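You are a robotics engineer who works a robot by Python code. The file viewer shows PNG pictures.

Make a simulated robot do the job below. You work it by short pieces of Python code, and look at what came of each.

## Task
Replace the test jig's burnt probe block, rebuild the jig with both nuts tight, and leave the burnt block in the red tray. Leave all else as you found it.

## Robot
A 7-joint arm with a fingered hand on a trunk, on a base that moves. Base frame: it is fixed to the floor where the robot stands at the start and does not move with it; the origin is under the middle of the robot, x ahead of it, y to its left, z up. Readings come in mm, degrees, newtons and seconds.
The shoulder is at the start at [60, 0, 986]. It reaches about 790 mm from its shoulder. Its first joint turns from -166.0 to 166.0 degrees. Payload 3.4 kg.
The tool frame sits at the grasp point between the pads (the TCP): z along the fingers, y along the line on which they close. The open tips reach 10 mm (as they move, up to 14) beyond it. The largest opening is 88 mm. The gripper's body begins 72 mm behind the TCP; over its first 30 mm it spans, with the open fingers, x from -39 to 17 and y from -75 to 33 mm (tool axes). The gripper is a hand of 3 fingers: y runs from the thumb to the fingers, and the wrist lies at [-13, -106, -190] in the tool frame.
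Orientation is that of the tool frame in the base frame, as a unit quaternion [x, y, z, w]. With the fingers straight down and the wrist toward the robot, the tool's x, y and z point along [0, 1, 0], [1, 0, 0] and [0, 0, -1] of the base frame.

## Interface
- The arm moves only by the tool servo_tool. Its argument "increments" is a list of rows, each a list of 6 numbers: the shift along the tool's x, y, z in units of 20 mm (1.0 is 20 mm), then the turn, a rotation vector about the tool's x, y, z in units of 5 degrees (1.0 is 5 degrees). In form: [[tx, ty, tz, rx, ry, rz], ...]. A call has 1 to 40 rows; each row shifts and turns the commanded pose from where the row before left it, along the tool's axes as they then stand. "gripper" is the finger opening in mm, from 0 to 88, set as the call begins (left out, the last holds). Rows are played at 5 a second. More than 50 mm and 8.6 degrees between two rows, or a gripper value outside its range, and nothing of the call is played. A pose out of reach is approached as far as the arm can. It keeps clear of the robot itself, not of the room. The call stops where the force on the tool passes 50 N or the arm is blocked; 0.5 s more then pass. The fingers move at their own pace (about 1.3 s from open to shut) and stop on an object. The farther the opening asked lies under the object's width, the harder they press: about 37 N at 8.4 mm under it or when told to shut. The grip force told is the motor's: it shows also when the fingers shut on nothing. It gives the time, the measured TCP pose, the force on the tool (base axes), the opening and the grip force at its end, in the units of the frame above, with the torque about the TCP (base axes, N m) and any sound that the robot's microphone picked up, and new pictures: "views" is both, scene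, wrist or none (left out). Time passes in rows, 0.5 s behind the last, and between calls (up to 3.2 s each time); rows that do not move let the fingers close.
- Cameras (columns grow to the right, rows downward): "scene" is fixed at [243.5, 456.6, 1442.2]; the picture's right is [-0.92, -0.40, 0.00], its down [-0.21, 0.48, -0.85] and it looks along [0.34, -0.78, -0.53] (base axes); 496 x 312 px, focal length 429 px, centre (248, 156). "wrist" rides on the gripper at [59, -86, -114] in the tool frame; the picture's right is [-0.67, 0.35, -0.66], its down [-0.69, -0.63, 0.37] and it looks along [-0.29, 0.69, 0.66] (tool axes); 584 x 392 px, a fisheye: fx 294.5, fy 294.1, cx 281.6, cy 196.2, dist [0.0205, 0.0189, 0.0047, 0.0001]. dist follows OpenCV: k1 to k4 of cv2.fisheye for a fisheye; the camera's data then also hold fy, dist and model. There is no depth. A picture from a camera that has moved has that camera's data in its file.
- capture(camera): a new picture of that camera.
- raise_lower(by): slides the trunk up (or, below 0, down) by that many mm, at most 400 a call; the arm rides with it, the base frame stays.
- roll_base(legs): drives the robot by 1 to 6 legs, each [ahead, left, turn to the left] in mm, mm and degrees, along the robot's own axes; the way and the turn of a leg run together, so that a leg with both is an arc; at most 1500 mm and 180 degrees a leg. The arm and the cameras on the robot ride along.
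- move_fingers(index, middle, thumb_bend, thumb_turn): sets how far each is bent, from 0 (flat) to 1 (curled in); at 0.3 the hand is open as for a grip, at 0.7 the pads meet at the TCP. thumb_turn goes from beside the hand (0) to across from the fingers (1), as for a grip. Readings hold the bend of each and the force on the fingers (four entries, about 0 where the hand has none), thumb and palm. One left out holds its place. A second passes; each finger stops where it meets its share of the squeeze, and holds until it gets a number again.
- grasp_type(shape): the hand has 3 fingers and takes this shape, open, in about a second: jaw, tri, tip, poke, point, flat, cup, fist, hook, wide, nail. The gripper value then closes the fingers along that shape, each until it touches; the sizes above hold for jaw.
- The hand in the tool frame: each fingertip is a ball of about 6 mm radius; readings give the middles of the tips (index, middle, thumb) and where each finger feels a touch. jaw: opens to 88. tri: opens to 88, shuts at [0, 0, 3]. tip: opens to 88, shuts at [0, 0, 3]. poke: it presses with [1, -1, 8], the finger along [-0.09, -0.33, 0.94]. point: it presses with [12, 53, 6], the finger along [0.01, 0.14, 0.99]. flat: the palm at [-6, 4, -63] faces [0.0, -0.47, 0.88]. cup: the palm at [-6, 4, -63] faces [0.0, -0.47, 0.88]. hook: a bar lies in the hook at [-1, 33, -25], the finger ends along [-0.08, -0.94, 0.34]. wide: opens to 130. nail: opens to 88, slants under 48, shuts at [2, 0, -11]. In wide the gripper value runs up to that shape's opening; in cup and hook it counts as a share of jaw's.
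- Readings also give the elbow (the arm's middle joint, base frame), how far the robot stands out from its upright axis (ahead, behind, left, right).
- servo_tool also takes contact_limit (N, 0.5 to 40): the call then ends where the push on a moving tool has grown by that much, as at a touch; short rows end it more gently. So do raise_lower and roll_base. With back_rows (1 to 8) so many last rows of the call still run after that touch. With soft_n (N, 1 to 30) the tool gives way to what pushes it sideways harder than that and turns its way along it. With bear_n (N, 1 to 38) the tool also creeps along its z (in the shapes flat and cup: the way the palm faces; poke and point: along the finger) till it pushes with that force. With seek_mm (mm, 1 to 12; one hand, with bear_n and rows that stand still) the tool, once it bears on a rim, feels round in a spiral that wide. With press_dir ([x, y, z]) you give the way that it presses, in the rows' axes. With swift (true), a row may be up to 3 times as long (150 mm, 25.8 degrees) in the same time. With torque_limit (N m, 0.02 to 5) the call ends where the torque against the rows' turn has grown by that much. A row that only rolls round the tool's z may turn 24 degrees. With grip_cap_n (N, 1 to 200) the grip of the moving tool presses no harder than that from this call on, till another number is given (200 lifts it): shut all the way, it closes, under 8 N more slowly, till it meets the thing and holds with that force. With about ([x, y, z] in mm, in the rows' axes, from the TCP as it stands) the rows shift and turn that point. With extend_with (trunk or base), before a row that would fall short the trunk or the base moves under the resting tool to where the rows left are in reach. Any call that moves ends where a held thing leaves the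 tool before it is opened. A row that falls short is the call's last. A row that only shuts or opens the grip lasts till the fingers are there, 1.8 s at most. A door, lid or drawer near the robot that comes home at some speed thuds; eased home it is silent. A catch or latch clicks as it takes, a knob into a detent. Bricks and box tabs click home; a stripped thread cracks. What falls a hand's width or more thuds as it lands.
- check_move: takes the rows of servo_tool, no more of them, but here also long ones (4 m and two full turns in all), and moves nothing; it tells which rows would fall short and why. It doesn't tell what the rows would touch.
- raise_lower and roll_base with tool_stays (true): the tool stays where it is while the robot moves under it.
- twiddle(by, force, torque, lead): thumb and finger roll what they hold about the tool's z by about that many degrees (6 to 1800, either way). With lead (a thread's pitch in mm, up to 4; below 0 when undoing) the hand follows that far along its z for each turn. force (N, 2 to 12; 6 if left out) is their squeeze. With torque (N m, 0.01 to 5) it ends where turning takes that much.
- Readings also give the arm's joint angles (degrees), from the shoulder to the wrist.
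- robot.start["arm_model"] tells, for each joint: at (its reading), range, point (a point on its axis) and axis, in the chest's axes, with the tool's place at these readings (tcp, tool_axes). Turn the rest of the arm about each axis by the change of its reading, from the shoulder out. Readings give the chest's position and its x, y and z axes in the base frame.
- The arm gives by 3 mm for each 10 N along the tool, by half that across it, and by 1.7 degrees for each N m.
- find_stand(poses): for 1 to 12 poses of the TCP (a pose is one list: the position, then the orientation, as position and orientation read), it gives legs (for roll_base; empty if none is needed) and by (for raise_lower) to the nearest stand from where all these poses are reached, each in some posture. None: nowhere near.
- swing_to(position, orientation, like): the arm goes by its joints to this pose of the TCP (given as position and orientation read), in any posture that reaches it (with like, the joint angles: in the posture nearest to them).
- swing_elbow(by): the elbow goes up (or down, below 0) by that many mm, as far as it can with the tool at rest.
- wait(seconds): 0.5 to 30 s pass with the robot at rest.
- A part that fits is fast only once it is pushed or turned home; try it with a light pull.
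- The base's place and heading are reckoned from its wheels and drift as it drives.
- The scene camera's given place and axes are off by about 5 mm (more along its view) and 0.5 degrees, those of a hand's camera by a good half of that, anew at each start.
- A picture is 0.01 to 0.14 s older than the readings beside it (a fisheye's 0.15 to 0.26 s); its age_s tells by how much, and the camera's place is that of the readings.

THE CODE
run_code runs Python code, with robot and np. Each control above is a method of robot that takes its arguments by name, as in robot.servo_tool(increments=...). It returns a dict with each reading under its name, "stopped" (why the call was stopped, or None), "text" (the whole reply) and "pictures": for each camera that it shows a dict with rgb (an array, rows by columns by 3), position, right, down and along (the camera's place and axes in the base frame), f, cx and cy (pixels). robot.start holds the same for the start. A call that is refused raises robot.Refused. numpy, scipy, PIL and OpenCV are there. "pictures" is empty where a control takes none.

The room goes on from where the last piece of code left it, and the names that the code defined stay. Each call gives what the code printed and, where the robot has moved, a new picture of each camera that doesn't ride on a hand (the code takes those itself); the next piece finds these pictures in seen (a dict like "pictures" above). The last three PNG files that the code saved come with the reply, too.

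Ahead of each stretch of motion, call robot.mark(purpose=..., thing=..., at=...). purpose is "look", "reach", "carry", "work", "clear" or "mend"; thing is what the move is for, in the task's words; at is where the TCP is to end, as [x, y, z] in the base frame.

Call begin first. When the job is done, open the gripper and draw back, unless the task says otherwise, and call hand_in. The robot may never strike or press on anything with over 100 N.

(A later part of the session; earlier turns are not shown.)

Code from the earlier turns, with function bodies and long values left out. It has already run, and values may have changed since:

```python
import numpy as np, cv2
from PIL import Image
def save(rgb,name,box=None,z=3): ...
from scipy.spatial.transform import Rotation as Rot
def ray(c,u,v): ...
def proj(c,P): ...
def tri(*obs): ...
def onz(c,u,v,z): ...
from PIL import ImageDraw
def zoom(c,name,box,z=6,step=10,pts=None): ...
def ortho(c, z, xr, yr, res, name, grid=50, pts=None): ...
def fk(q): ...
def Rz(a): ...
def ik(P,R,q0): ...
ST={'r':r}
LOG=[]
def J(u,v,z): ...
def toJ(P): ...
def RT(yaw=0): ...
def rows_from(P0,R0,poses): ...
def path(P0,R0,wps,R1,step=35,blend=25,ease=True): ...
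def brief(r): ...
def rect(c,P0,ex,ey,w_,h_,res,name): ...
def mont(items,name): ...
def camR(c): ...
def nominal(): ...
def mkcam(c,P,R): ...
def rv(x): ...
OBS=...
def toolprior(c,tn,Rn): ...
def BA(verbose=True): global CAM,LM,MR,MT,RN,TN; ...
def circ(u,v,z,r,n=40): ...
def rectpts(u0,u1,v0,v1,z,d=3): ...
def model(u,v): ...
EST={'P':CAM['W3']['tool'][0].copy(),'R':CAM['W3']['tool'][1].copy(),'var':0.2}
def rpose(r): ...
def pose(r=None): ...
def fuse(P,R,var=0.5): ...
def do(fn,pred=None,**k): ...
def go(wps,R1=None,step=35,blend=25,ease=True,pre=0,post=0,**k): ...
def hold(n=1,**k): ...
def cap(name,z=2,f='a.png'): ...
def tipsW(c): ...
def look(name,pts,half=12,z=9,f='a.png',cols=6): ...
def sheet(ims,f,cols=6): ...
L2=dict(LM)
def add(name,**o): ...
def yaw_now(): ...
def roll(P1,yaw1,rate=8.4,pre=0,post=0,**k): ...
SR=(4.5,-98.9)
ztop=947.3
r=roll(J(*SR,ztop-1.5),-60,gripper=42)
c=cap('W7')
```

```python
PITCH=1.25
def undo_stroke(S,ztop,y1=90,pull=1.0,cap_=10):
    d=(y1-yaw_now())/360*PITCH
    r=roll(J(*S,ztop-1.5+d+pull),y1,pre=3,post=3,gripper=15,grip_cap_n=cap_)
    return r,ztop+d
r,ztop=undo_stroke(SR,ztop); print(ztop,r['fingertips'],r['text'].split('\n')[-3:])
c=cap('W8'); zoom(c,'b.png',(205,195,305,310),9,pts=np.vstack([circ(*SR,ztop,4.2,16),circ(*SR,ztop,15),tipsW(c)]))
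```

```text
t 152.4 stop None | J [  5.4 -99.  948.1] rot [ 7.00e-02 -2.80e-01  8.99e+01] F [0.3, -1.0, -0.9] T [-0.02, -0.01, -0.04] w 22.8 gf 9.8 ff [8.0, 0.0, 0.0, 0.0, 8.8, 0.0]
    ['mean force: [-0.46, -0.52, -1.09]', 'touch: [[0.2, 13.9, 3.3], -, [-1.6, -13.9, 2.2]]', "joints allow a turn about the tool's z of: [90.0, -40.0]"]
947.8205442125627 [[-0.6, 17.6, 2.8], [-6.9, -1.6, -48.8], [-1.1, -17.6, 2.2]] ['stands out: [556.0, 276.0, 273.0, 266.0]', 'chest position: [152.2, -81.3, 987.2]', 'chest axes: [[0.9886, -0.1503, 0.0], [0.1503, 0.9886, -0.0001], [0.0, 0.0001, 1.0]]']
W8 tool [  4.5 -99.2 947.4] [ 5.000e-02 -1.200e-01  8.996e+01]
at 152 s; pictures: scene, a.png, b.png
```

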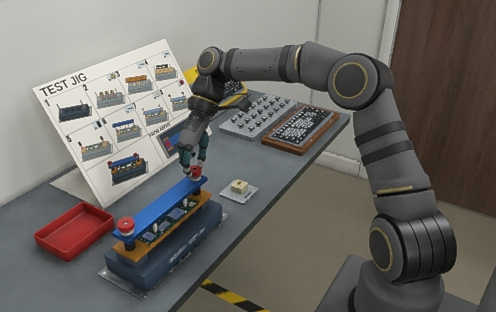

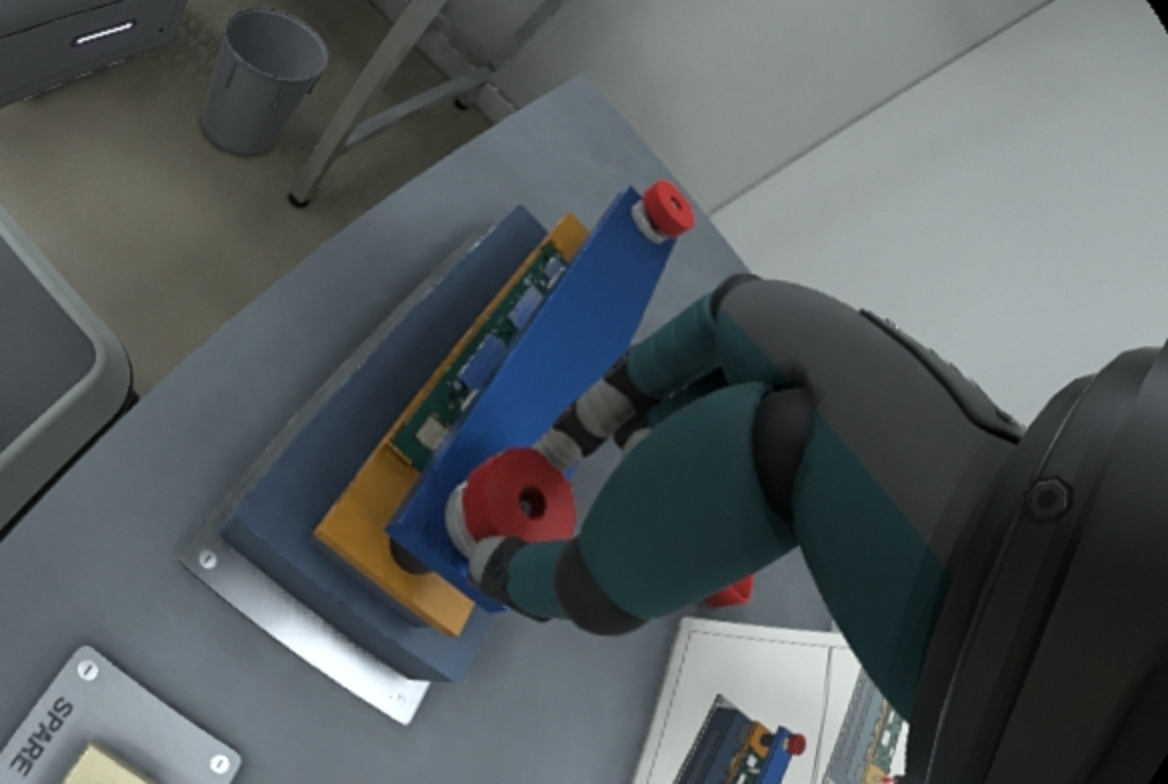

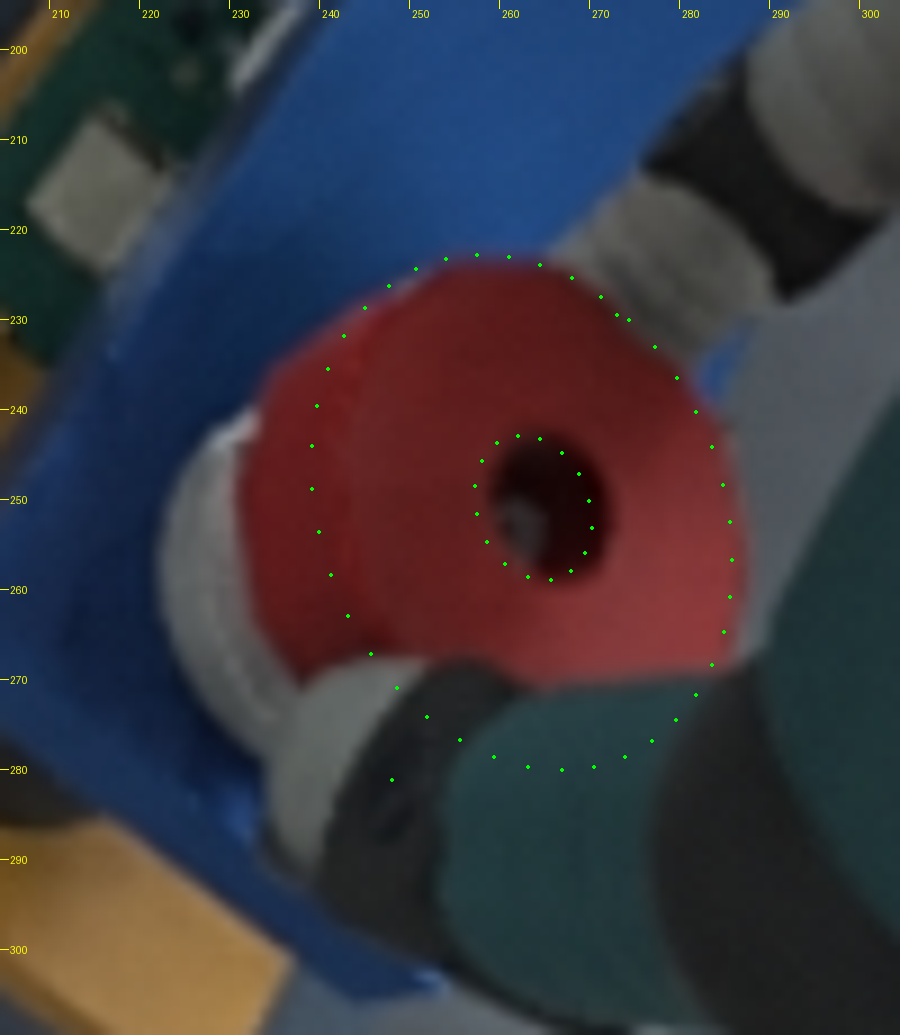

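```python
P,R=pose()
r=go([P+[0,0,1.5]],R1=R,post=3)
c=cap('W9'); zoom(c,'b.png',(205,195,305,310),9,pts=np.vstack([circ(*SR,ztop,4.2,16),circ(*SR,ztop,15),tipsW(c)]))
```

```text
t 153.3 stop None | J [  4.1 -99.1 947.8] rot [ 0.17 -0.19 89.9 ] F [-0.8, -0.5, -5.3] T [0.03, -0.01, -0.07] w 22.8 gf 10.3 ff [8.1, 0.1, 0.0, 0.0, 8.7, 0.0]
    ['mean force: [-0.99, -0.36, -5.07]', 'touch: [[0.0, 14.2, 2.8], -, [-1.1, -14.2, 2.4]]', "joints allow a turn about the tool's z of: [90.0, -40.0]"]
W9 tool [  4.3 -99.  948.6] [ 0.1  -0.16 89.94]
at 153 s; pictures: scene, a.png, b.png
```

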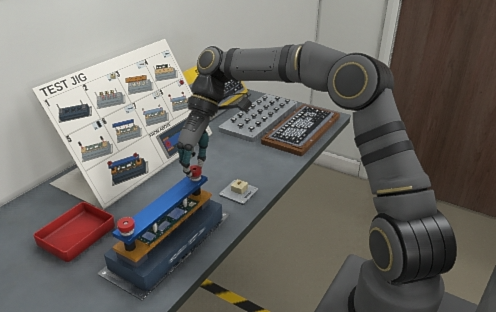

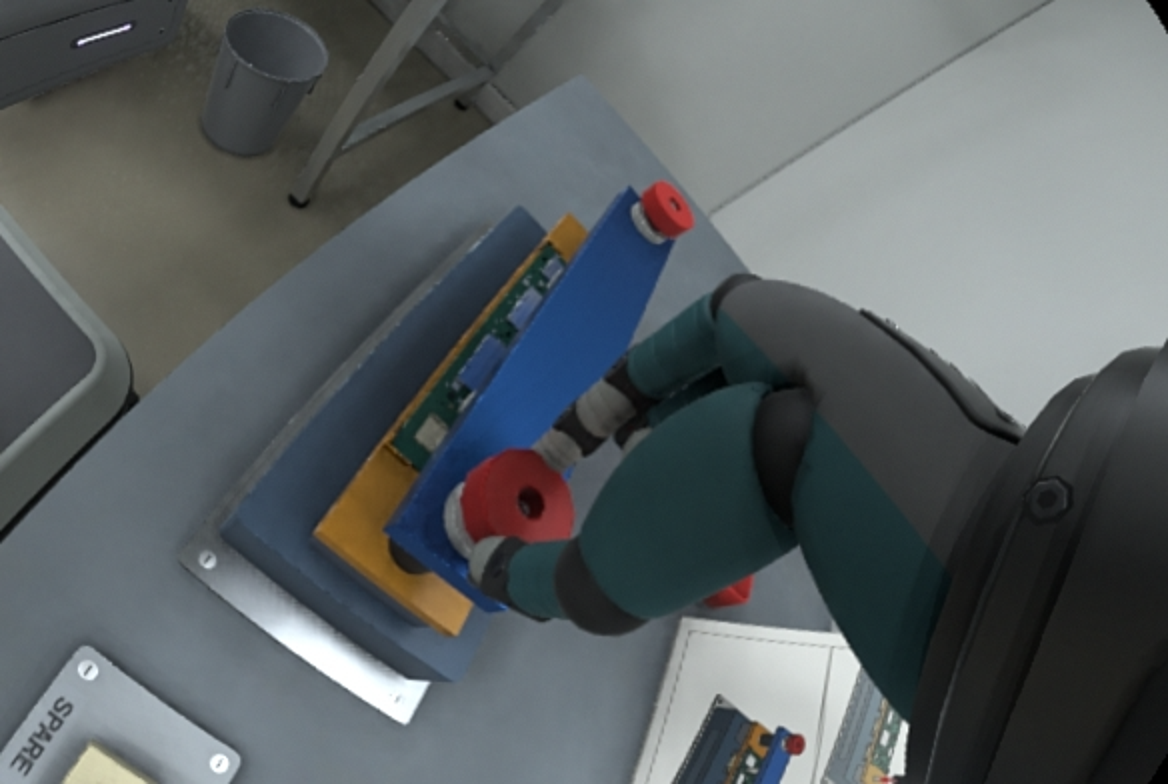

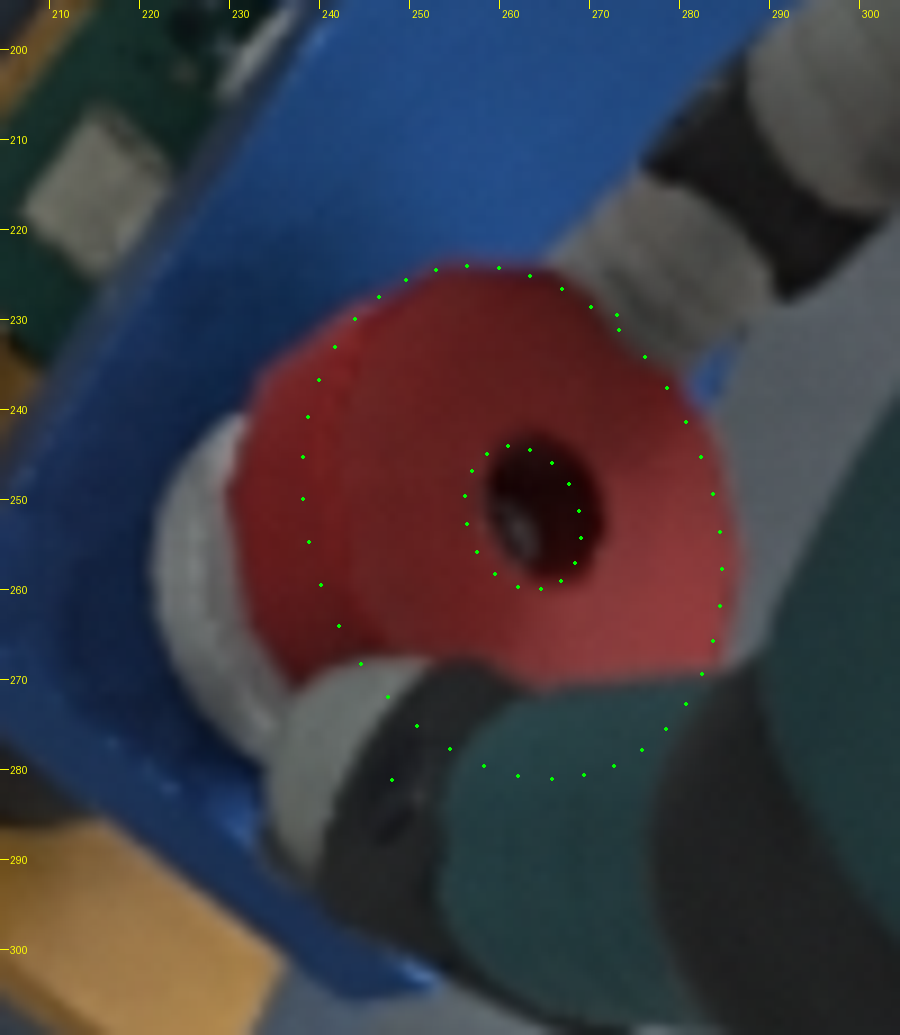

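```python
from scipy import ndimage as ndi
def hole(c,guess,rad=13):
    im=c['rgb'].astype(float); u0,v0=guess
    a=cv2.resize((im[:,:,0]-im[:,:,1])[int(v0)-rad:int(v0)+rad+1,int(u0)-rad:int(u0)+rad+1],None,fx=4,fy=4,interpolation=cv2.INTER_CUBIC)
    yy,xx=np.mgrid[:a.shape[0],:a.shape[1]]; rr=np.hypot(xx-a.shape[1]/2,yy-a.shape[0]/2)/4
    red=np.median(a[(rr>rad-3)&(rr<rad)]); m=ndi.binary_fill_holes((a<0.68*red)&(rr<rad))
    lab,n=ndi.label(m); k=1+np.argmax(ndi.sum(m,lab,range(1,n+1))); y,x=ndi.center_of_mass(lab==k)
    return np.array([int(u0)-rad+(x+.5)/4-.5,int(v0)-rad+(y+.5)/4-.5]),(lab==k).sum()/16
def zfit(c,S,uv,z0):
    zs=np.arange(z0-5,z0+5,.05); d=np.linalg.norm(proj(c,[J(*S,z) for z in zs])-uv,axis=1); return zs[d.argmin()],d.min()
for k in ('W4','W5','W6','W7','W8','W9'):
    uv,a=hole(CAM[k],(265,251)); print(k,uv.round(1),a,np.round(zfit(CAM[k],SR,uv,947),2))
def meanF(r): return np.array(r.get('mean force',r['wrist_force']))
def back(S,ztop,y0=-60,rate=14):
    try: return roll(J(*S,ztop-1.5),y0,rate=rate,pre=1,gripper=44)
    except robot.Refused as e:
        print('refused',e); return roll(J(*S,ztop-1.5),y0,pre=1,gripper=44)
TURN={'R':920}
def undo_loop(S,ztop,n,key):
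    for i in range(n):
        back(S,ztop); c=cap('Wn',f=None); uv,a=hole(c,proj(c,J(*S,ztop))[0]); z,e=zfit(c,S,uv,ztop); print('   turned',TURN[key],'ztop seen',round(z,2),'err',round(e,2),'area',a,'pred',round(ztop,2))
        if e>2.5 or abs(z-ztop)>2: print('odd'); return ztop,None
        ztop=0.5*(ztop+z)
        r,ztop=undo_stroke(S,ztop,pull=1.8); TURN[key]+=150
        if r['stopped'] or meanF(r)[2]>-1.2: return ztop,True
    return ztop,False
ztop,free=undo_loop(SR,948.3,3,'R'); print(ztop,free)
c=cap('W10'); zoom(c,'b.png',(205,195,305,310),9,pts=np.vstack([circ(*SR,ztop,4.2,16),circ(*SR,ztop,15),tipsW(c)]))
```

```text
W4 [264.5 251.3] 165.125 [9.4455e+02 6.0000e-02]
W5 [263.1 251.8] 168.125 [9.451e+02 1.200e-01]
W6 [264.3 252.2] 180.6875 [9.472e+02 3.500e-01]
W7 [266.6 249.9] 172.375 [9.4745e+02 5.0000e-02]
W8 [265.3 250.6] 167.8125 [9.4895e+02 2.8000e-01]
W9 [264.5 250.8] 165.875 [9.494e+02 5.600e-01]
t 159.1 stop None | J [  3.1 -97.6 949. ] rot [ -0.26  -0.07 -60.18] F [-0.4, -0.7, -0.2] T [0.01, 0.02, -0.01] w 44.6 gf 0.0 ff [0.1, 0.0, 0.0, 0.1, 0.0, 0.1]
    ["joints allow a turn about the tool's z of: [80.0, -40.0]"]
Wn tool [  4.4 -98.4 947.6] [ -0.11  -0.09 -60.07]
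   turned 920 ztop seen 948.25 err 0.07 area 171.9375 pred 948.3
t 165.1 stop None | J [  4.  -98.3 948.6] rot [ 5.400e-01 -4.000e-02  9.001e+01] F [-2.3, 2.2, -0.8] T [0.0, 0.02, -0.02] w 22.0 gf 10.2 ff [10.2, 0.0, 0.0, 0.0, 8.8, 0.0]
    ['mean force: [-1.57, 1.35, -0.48]', 'touch: [[0.6, 14.4, 3.0], -, [0.2, -13.3, 1.1]]', "joints allow a turn about the tool's z of: [90.0, -40.0]"]
948.7960921563707 True
W10 tool [  4.4 -99.1 948.6] [ 2.600e-01 -7.000e-02  9.001e+01]
at 165 s; pictures: scene, a.png, b.png
```

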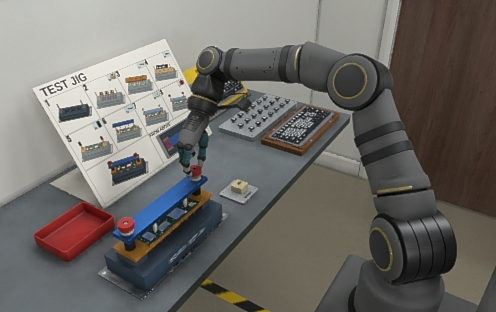

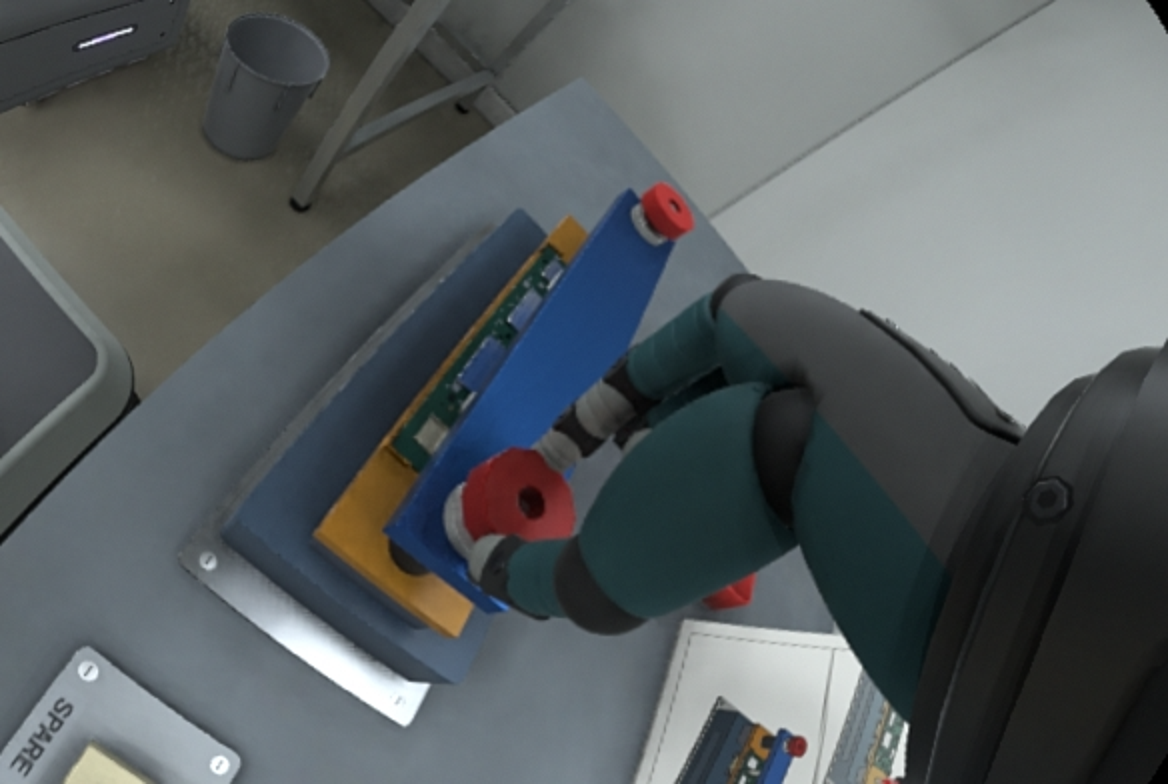

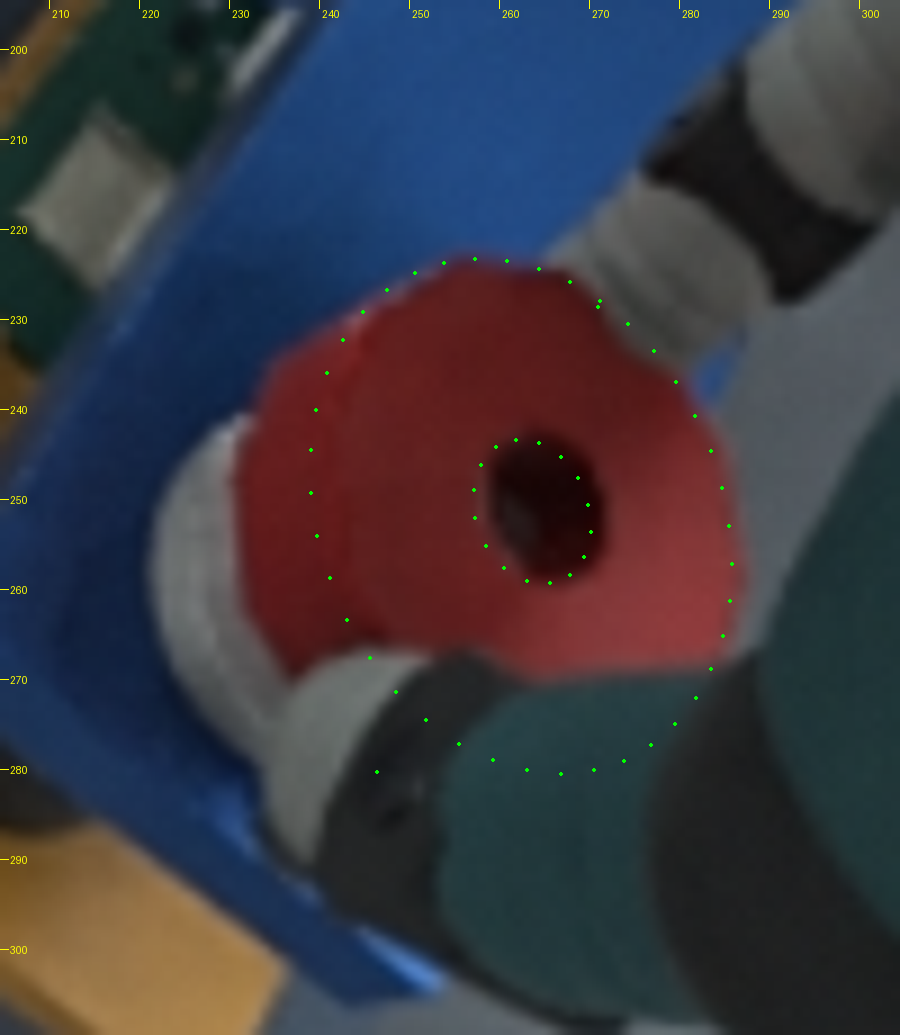

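```python
PITCH=1.5
def roll(P1,yaw1,rate=8.4,pre=0,post=0,then=None,**k):
    P0,R0=pose(); y0=yaw_now(); n=max(1,int(np.ceil(abs(yaw1-y0)/rate)))
    w=np.array([0.35,0.7]+[1]*max(n-2,0)+[0.7,0.35]); fr=np.cumsum(w)/w.sum()
    tilt=Rot.from_matrix(R0@RT(y0).T).as_rotvec()
    ps=[(P0+(P1-P0)*f,Rot.from_rotvec(tilt*(1-f)).as_matrix()@RT(y0+(yaw1-y0)*f)) for f in fr]
    if then is not None: ps.append((ps[-1][0]+np.array(then),ps[-1][1]))
    return do('servo_tool',pred=ps[-1],increments=[[0.]*6]*pre+rows_from(P0,R0,ps)+[[0.]*6]*post,**k)
def undo_stroke(S,ztop,y1=90,pull=1.5,cap_=10):
    d=(y1-yaw_now())/360*PITCH
    r=roll(J(*S,pose()[0][2]+d),y1,pre=3,post=3,then=[0,0,1.5],gripper=15,grip_cap_n=cap_)
    return r,ztop+d
P,R=pose()
r=go([P+[0,0,1.5]],R1=R,post=3)
if meanF(r)[2]<-2:
    ztop,free=undo_loop(SR,948.9,3,'R'); print(ztop,free)
c=cap('W11'); zoom(c,'b.png',(205,195,305,310),9,pts=np.vstack([circ(*SR,ztop,4.2,16),circ(*SR,ztop,15),tipsW(c)]))
```

```text
t 166.0 stop None | J [  3.8 -98.1 948.9] rot [ 5.40e-01 -4.00e-02  8.99e+01] F [-1.4, 0.2, -3.1] T [-0.01, -0.04, -0.05] w 22.0 gf 9.7 ff [9.3, 0.0, 0.1, 0.0, 8.9, 0.0]
    ['mean force: [-1.25, 0.89, -2.15]', 'touch: [[0.5, 13.8, 2.4], -, [-0.2, -14.2, 2.5]]', "joints allow a turn about the tool's z of: [90.0, -40.0]"]
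t 170.4 stop None | J [  4.  -98.3 949.1] rot [ -0.1   -0.25 -60.18] F [-0.6, -1.2, 0.4] T [-0.03, 0.01, 0.01] w 43.0 gf 0.0 ff [0.0, 0.1, 0.0, 0.1, 0.0, 0.0]
    ["joints allow a turn about the tool's z of: [80.0, -40.0]"]
Wn tool [  4.5 -98.5 948. ] [-6.000e-02 -1.500e-01 -6.007e+01]
   turned 1070 ztop seen 948.85 err 0.76 area 175.1875 pred 948.9
t 176.5 stop None | J [  5.6 -97.7 949.2] rot [1.000e-01 8.000e-02 9.024e+01] F [-0.3, 2.5, -1.3] T [0.05, -0.03, -0.01] w 21.9 gf 9.7 ff [10.9, 0.1, 0.1, 0.0, 8.1, 0.0]
    ['mean force: [0.05, 2.62, -0.72]', 'touch: [[-0.6, 14.2, 3.8], -, [1.5, -14.2, 2.1]]', "joints allow a turn about the tool's z of: [90.0, -40.0]"]
949.5002839406541 True
W11 tool [  4.6 -98.9 949.6] [ 6.000e-02 -1.000e-02  9.011e+01]
at 177 s; pictures: scene, a.png, b.png
```

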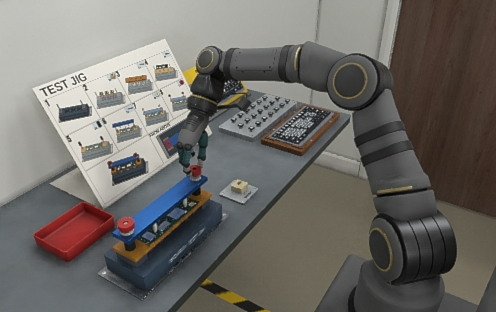

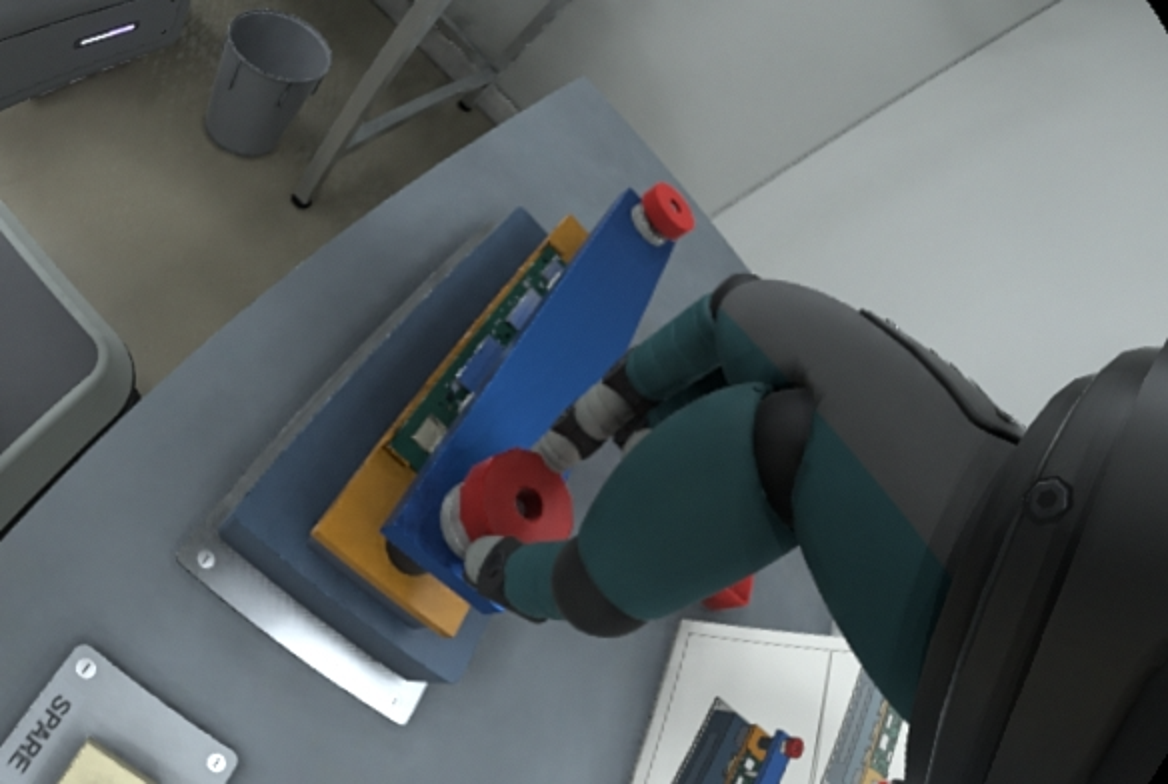

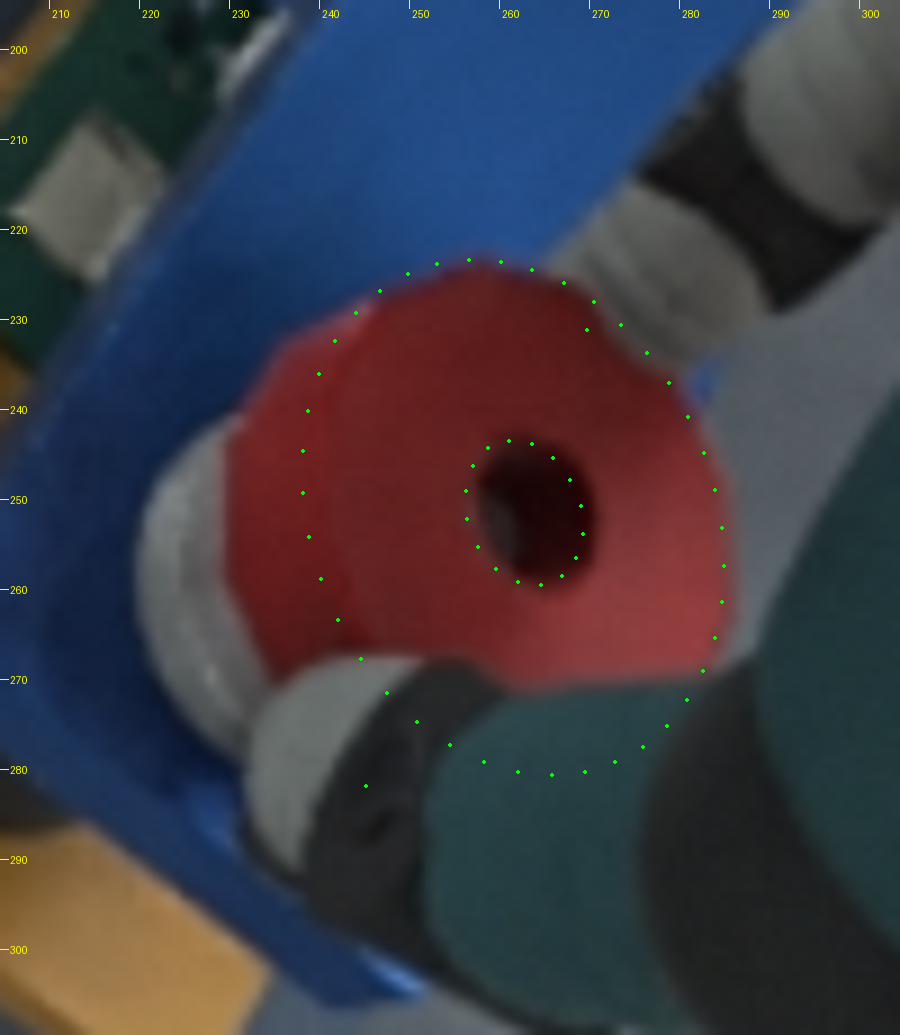

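```python
P,R=pose()
r=go([P+[0,0,2.0]],R1=R,post=3)
c=cap('W12'); zoom(c,'b.png',(205,195,305,310),9,pts=np.vstack([circ(*SR,ztop,4.2,16),circ(*SR,ztop,15),tipsW(c)]))
```

```text
t 177.4 stop None | J [  4.  -97.7 949.4] rot [1.000e-01 8.000e-02 9.024e+01] F [1.6, 2.2, -4.5] T [0.04, -0.02, -0.06] w 22.0 gf 10.3 ff [10.1, 0.0, 0.0, 0.0, 8.0, 0.1]
    ['mean force: [1.66, 2.04, -4.06]', 'touch: [[-0.7, 13.5, 4.3], -, [1.6, -15.7, 1.6]]', "joints allow a turn about the tool's z of: [90.0, -40.0]"]
W12 tool [  4.1 -98.8 950.6] [1.000e-01 1.000e-02 9.016e+01]
at 177 s; pictures: scene, a.png, b.png
```

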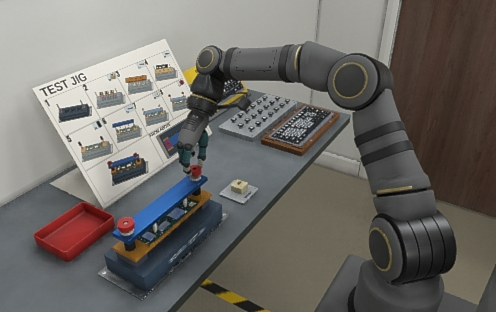

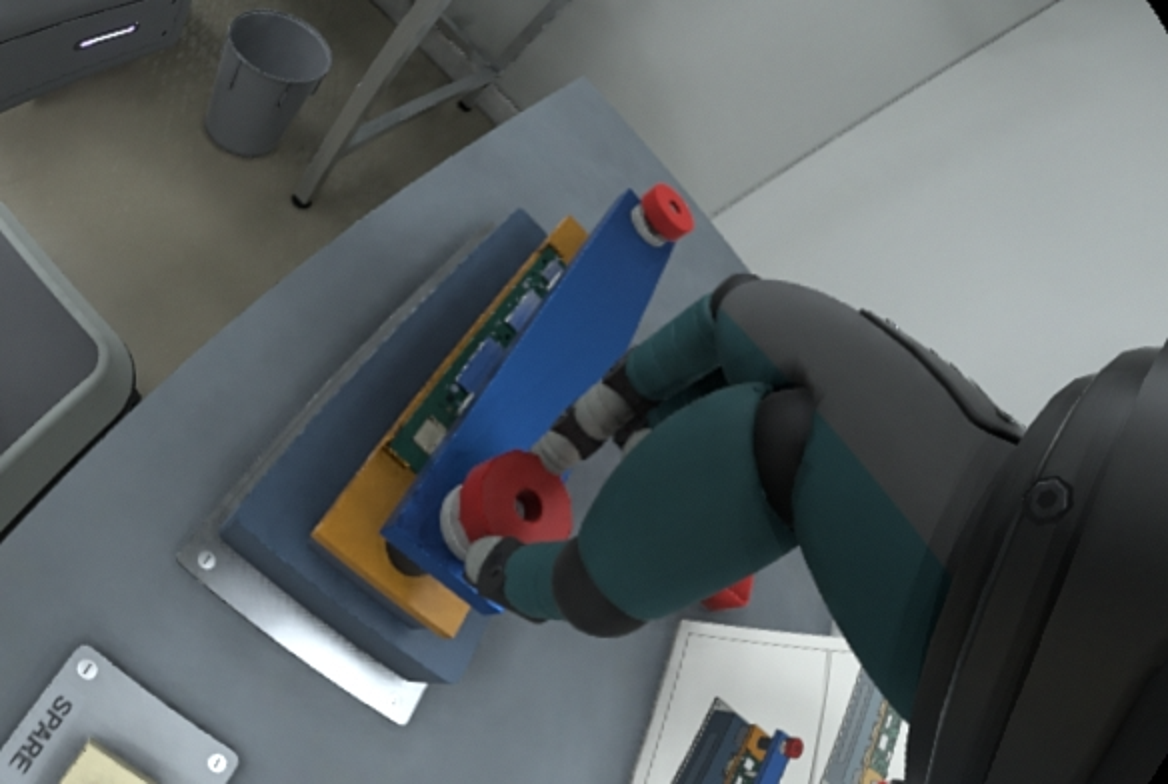

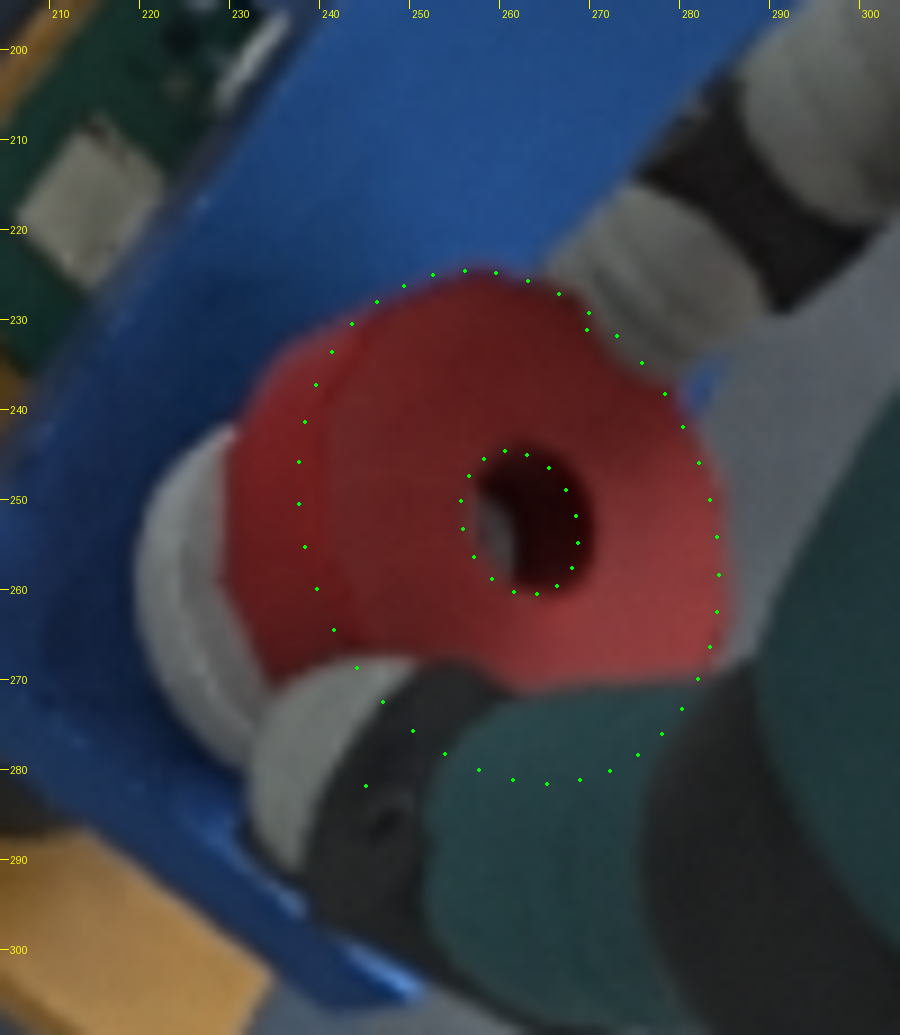

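```python
def do(fn,pred=None,nofuse=False,**k):
    r=getattr(robot,fn)(**k); ST['r']=r; LOG.append((fn,k,{a:b for a,b in r.items() if a!='pictures'}))
    if pred is not None and not r['stopped'] and 'bear_n' not in k and 'soft_n' not in k: EST['P'],EST['R']=pred; EST['var']+=0.1
    elif fn in('grasp_type','wait','move_fingers'): EST['var']+=0.05
    else: EST['var']=100; nofuse=False
    if not nofuse: fuse(*rpose(r))
    brief(r); return r
def brief(r):
    P,R=rpose(r)
    e=np.degrees(Rot.from_matrix(R@RT().T).as_rotvec()).round(1).tolist()
    print('t',r['t'],'stop',r['stopped'],'| J',toJ(P).tolist(),'rot',e,'F',r['wrist_force'],'T',r['wrist_torque'],'w',r['grip_width'],'gf',r['grasp_force'],'ff',r['finger forces'][:2],r['finger forces'][4])
    extra=[l for l in r['text'].split('\n') if l.split(':')[0] not in ('t','position','orientation','wrist_force','wrist_torque','grip_width','grasp_force','shape','bend','finger forces','fingertips','joint angles','elbow','trunk travel left (down, up)','robot x, y, heading','stands out','chest position','chest axes') and not l.startswith('joints allow')]
    if extra: print('   ',extra)
np.set_printoptions(suppress=True)
def undo_stroke(S,ztop,y1=90,pull=2.6,cap_=10):
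    d=(y1-yaw_now())/360*PITCH
    r=roll(J(*S,pose()[0][2]+d+0.5),y1,pre=3,post=3,then=[0,0,pull],gripper=15,grip_cap_n=cap_,nofuse=True)
    return r,ztop+d
def undo_loop(S,ztop,n,key):
    for i in range(n):
        back(S,ztop); c=cap('Wn',f=None); uv,a=hole(c,proj(c,J(*S,ztop))[0]); z,e=zfit(c,S,uv,ztop); print('   turned',TURN[key],'ztop seen',round(z,2),'err',round(e,2),'area',a,'pred',round(ztop,2))
        if e>2.5 or abs(z-ztop)>2: print('odd'); return ztop,None
        ztop=0.5*(ztop+z)
        r,ztop=undo_stroke(S,ztop); TURN[key]+=150
        if r['stopped'] or meanF(r)[2]>-1.5: return ztop,True
    return ztop,False
EST['P'][2]+=1.2
ztop,free=undo_loop(SR,949.5,4,'R'); print(ztop,free)
def peek(name,S,ztop):
    sv={k:np.copy(v) for k,v in EST.items()}; EST['var']=100; fuse(*rpose(ST['r']))
    c=cap(name); EST.update(sv); EST['var']=float(EST['var'])
    zoom(c,'b.png',(205,195,305,310),9,pts=np.vstack([circ(*S,ztop,4.2,16),circ(*S,ztop,15),tipsW(c)])); return c
c=peek('W13',SR,ztop)
```

```text
t 182.3 stop None | J [5.4, -98.1, 947.8] rot [-0.3, -0.1, -60.3] F [-0.1, 0.3, 0.5] T [0.0, -0.01, -0.02] w 43.2 gf 0.1 ff [0.1, 0.0] 0.0
Wn tool [  5.  -98.6 948. ] [ -0.11  -0.07 -60.13]
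   turned 1220 ztop seen 948.7 err 1.08 area 171.0 pred 949.5
t 188.4 stop None | J [4.3, -98.3, 949.7] rot [-0.2, -0.3, 89.8] F [-0.9, 0.7, -6.1] T [0.03, 0.01, -0.07] w 23.3 gf 10.2 ff [8.1, 0.1] 8.0
    ['mean force: [-0.74, 0.55, -4.96]', 'touch: [[0.0, 14.2, 2.8], -, [1.3, -14.2, 2.2]]']
t 193.7 stop None | J [4.4, -98.3, 948.4] rot [0.3, -0.2, -60.0] F [-0.9, 0.0, 0.2] T [0.0, -0.02, 0.0] w 43.5 gf 0.1 ff [0.1, 0.0] 0.0
Wn tool [  4.7 -98.7 948.4] [  0.12  -0.1  -60.03]
   turned 1370 ztop seen 949.23 err 0.35 area 164.75 pred 949.73
t 200.1 stop None | J [4.7, -98.2, 953.3] rot [-0.0, -0.2, 89.9] F [0.1, 0.7, -0.3] T [-0.02, 0.01, -0.01] w 23.7 gf 9.6 ff [8.9, 0.0] 8.7
    ['mean force: [-0.07, 0.15, 0.02]', 'touch: [[-0.2, 14.8, 2.7], -, [-2.4, -14.0, 1.9]]']
950.1006654188915 True
W13 tool [  3.9 -98.8 952.9] [-0.01 -0.19 89.93]
at 200 s; pictures: scene, a.png, b.png
```

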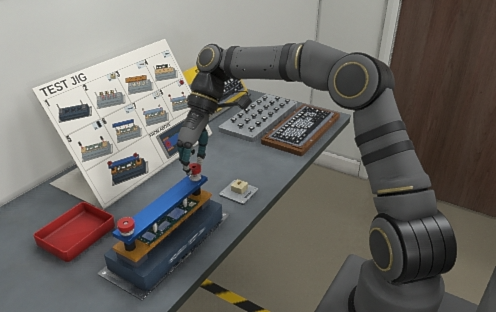

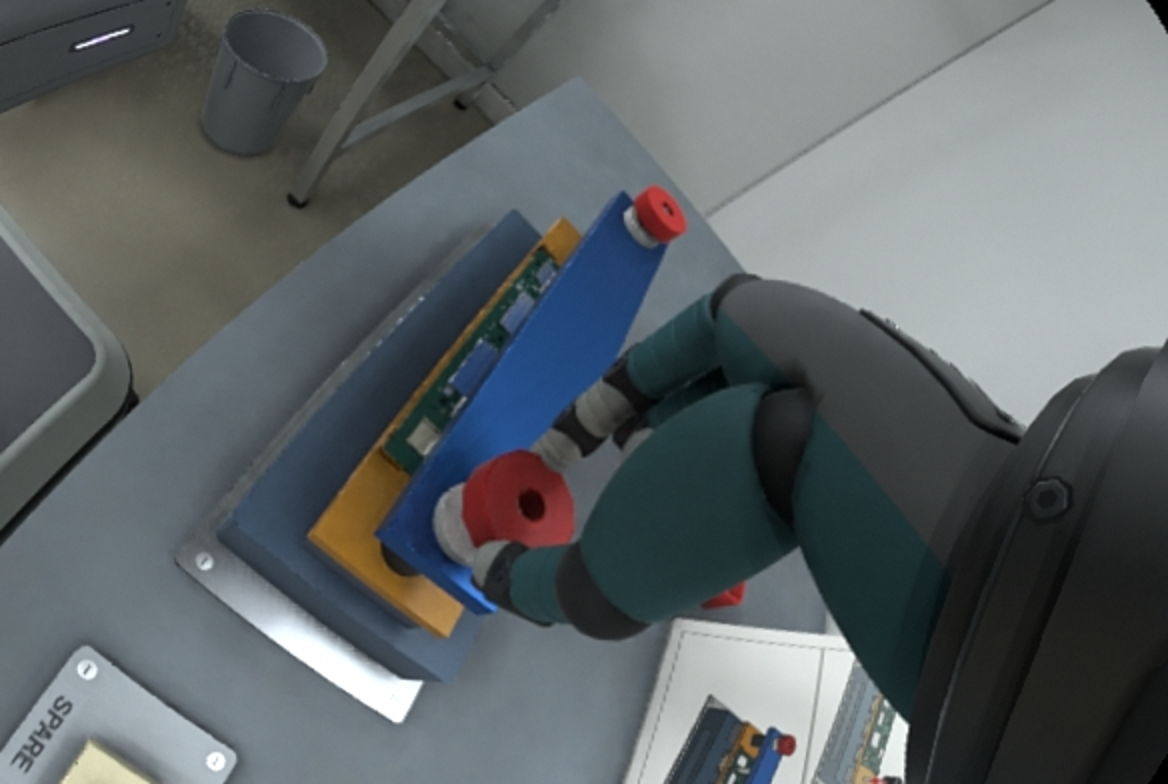

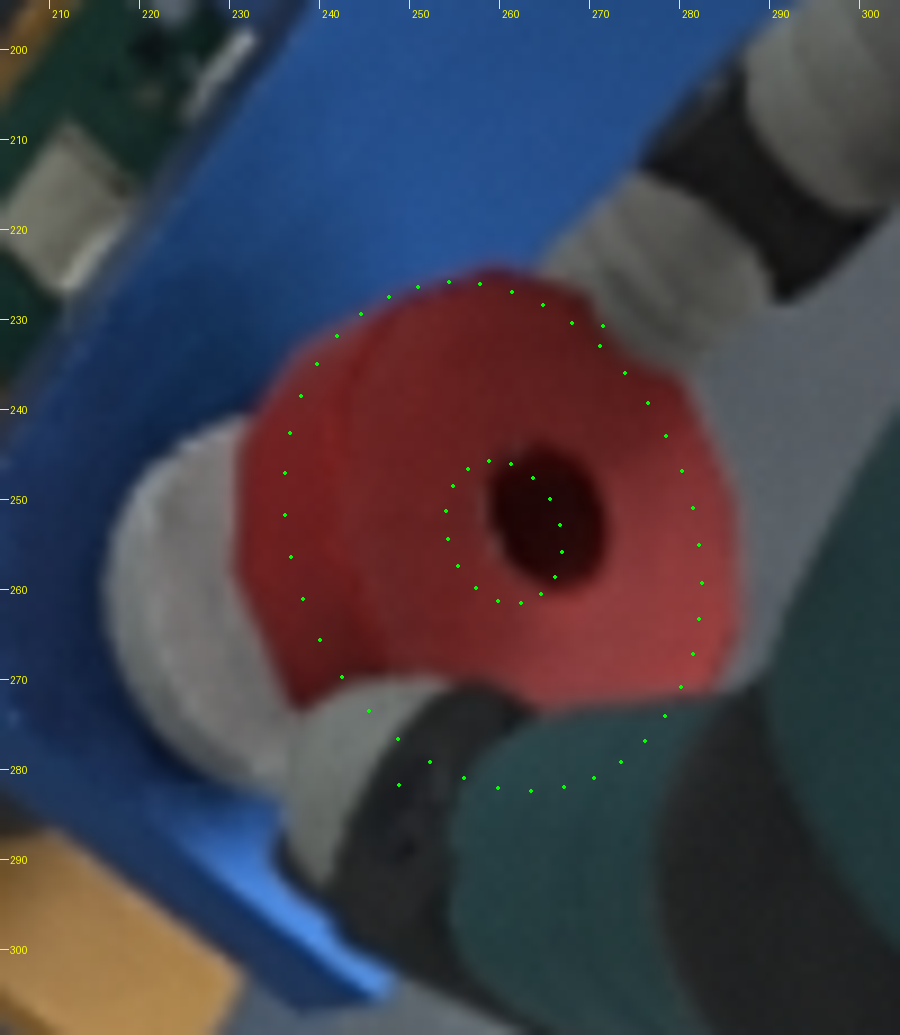

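```python
def carry(wps,R1=None,lift=None,step=35,blend=25,pre=0,post=0,**k):
    # straight slow lift first (no turn), then a flowing path with the turn
    P0,R0=pose(); R1=RT() if R1 is None else R1; ps=[]
    if lift:
        n=int(np.ceil(lift/8)); zs=np.r_[0.5,np.ones(n)]; zs=np.cumsum(zs)/zs.sum()*lift
        ps=[(P0+[0,0,z],R0) for z in zs]
    Ps,Rs=ps[-1] if ps else (P0,R0)
    ps+=path(Ps,Rs,wps,R1,step,blend)
    return do('servo_tool',pred=ps[-1],increments=[[0.]*6]*pre+rows_from(P0,R0,ps)+[[0.]*6]*post,**k)
PARK={'nutR':(-55,-300)}
robot.mark(purpose='carry',thing="test jig's right nut",at=J(-55,-300,835).round(1).tolist())
r=carry([J(0,-120,985),J(-55,-300,900),J(-55,-300,848)],lift=16,step=30)
c=cap('W14'); zoom(c,'b.png',(205,195,305,310),9,pts=tipsW(c))
```

```text
t 204.5 stop None | J [-56.0, -299.2, 848.4] rot [-0.1, -0.2, 0.2] F [-0.4, 0.1, 0.1] T [0.0, 0.02, 0.02] w 23.7 gf 9.8 ff [8.4, 0.1] 8.4
    ['touch: [[-0.4, 13.8, 3.1], -, [-1.9, -14.8, 1.4]]']
W14 tool [ -55.8 -299.3  848.4] [-0.04 -0.12  0.13]
at 205 s; pictures: scene, a.png, b.png
```

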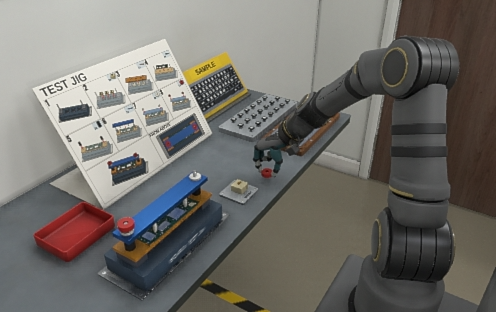

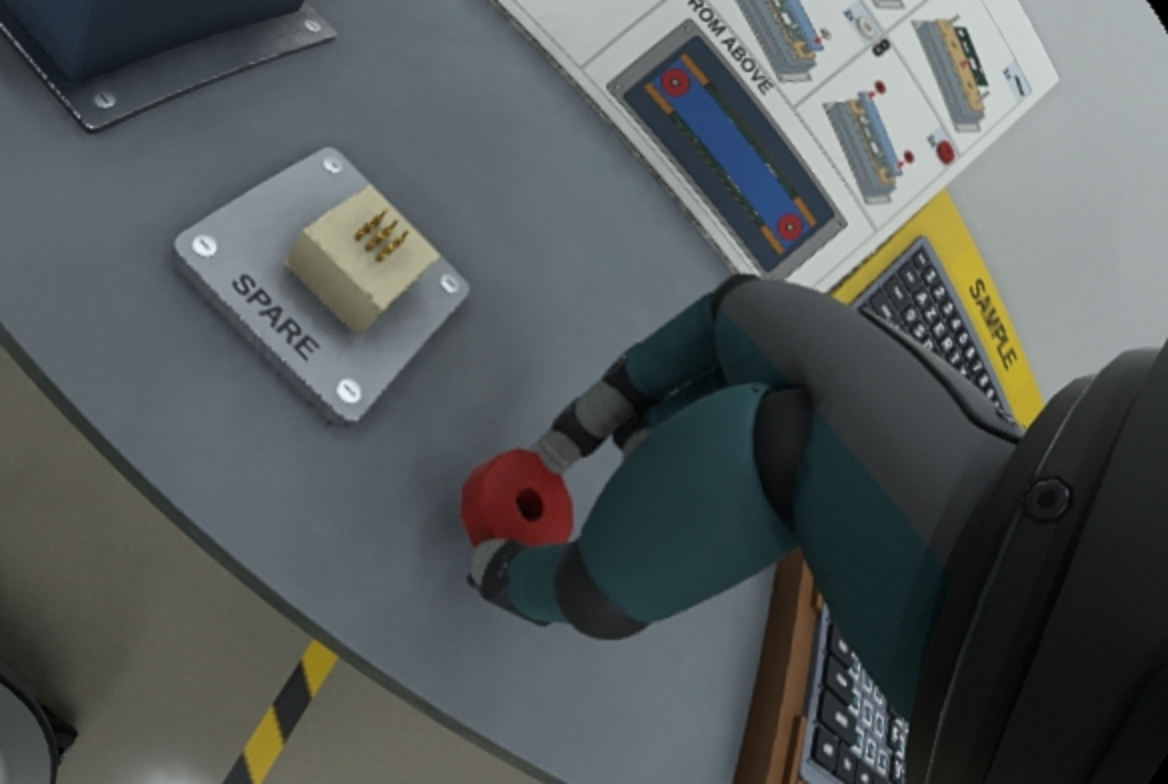

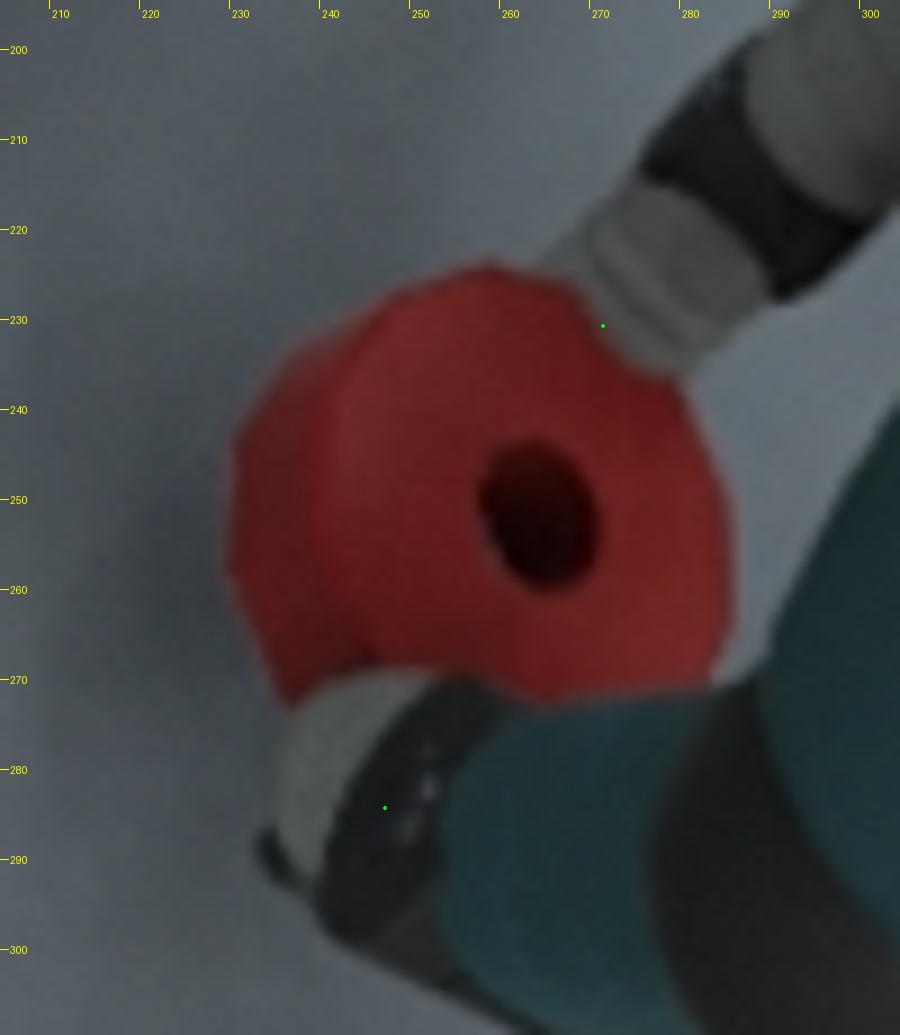

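```python
def down(zfast,zend,slow=1.2,limit=2.5,fast=4,**k):
    P0,R0=pose(); ps=[]; z=P0[2]
    if z>zfast:
        n=int(np.ceil((z-zfast)/fast)); ps+=[(np.r_[P0[:2],zz],R0) for zz in np.linspace(z,zfast,n+1)[1:]]; z=zfast
    n=int(np.ceil((z-zend)/slow)); ps+=[(np.r_[P0[:2],zz],R0) for zz in np.linspace(z,zend,n+1)[1:]]
    return do('servo_tool',pred=ps[-1],increments=rows_from(P0,R0,ps),contact_limit=limit,**k)
r=down(840,827)
c=cap('W15'); zoom(c,'b.png',(205,195,305,310),9,pts=tipsW(c))
```

```text
t 207.3 stop stopped in row 12: the force on the tool changed by as much as was asked; the commanded pose now lies on the row's line, as far along as the tool got | J [-56.2, -300.1, 834.6] rot [-0.2, -0.1, 0.2] F [1.3, -0.4, 2.7] T [0.0, 0.02, 0.03] w 22.5 gf 10.0 ff [9.0, 0.0] 8.1
    ['touch: [[-0.2, 14.7, 3.1], -, [-0.7, -14.9, 3.4]]', "stopped in row 12: the force on the tool changed by as much as was asked; the commanded pose now lies on the row's line, as far along as the tool got"]
W15 tool [ -56.1 -299.4  834.2] [-0.14 -0.2   0.27]
at 207 s; pictures: scene, a.png, b.png
```

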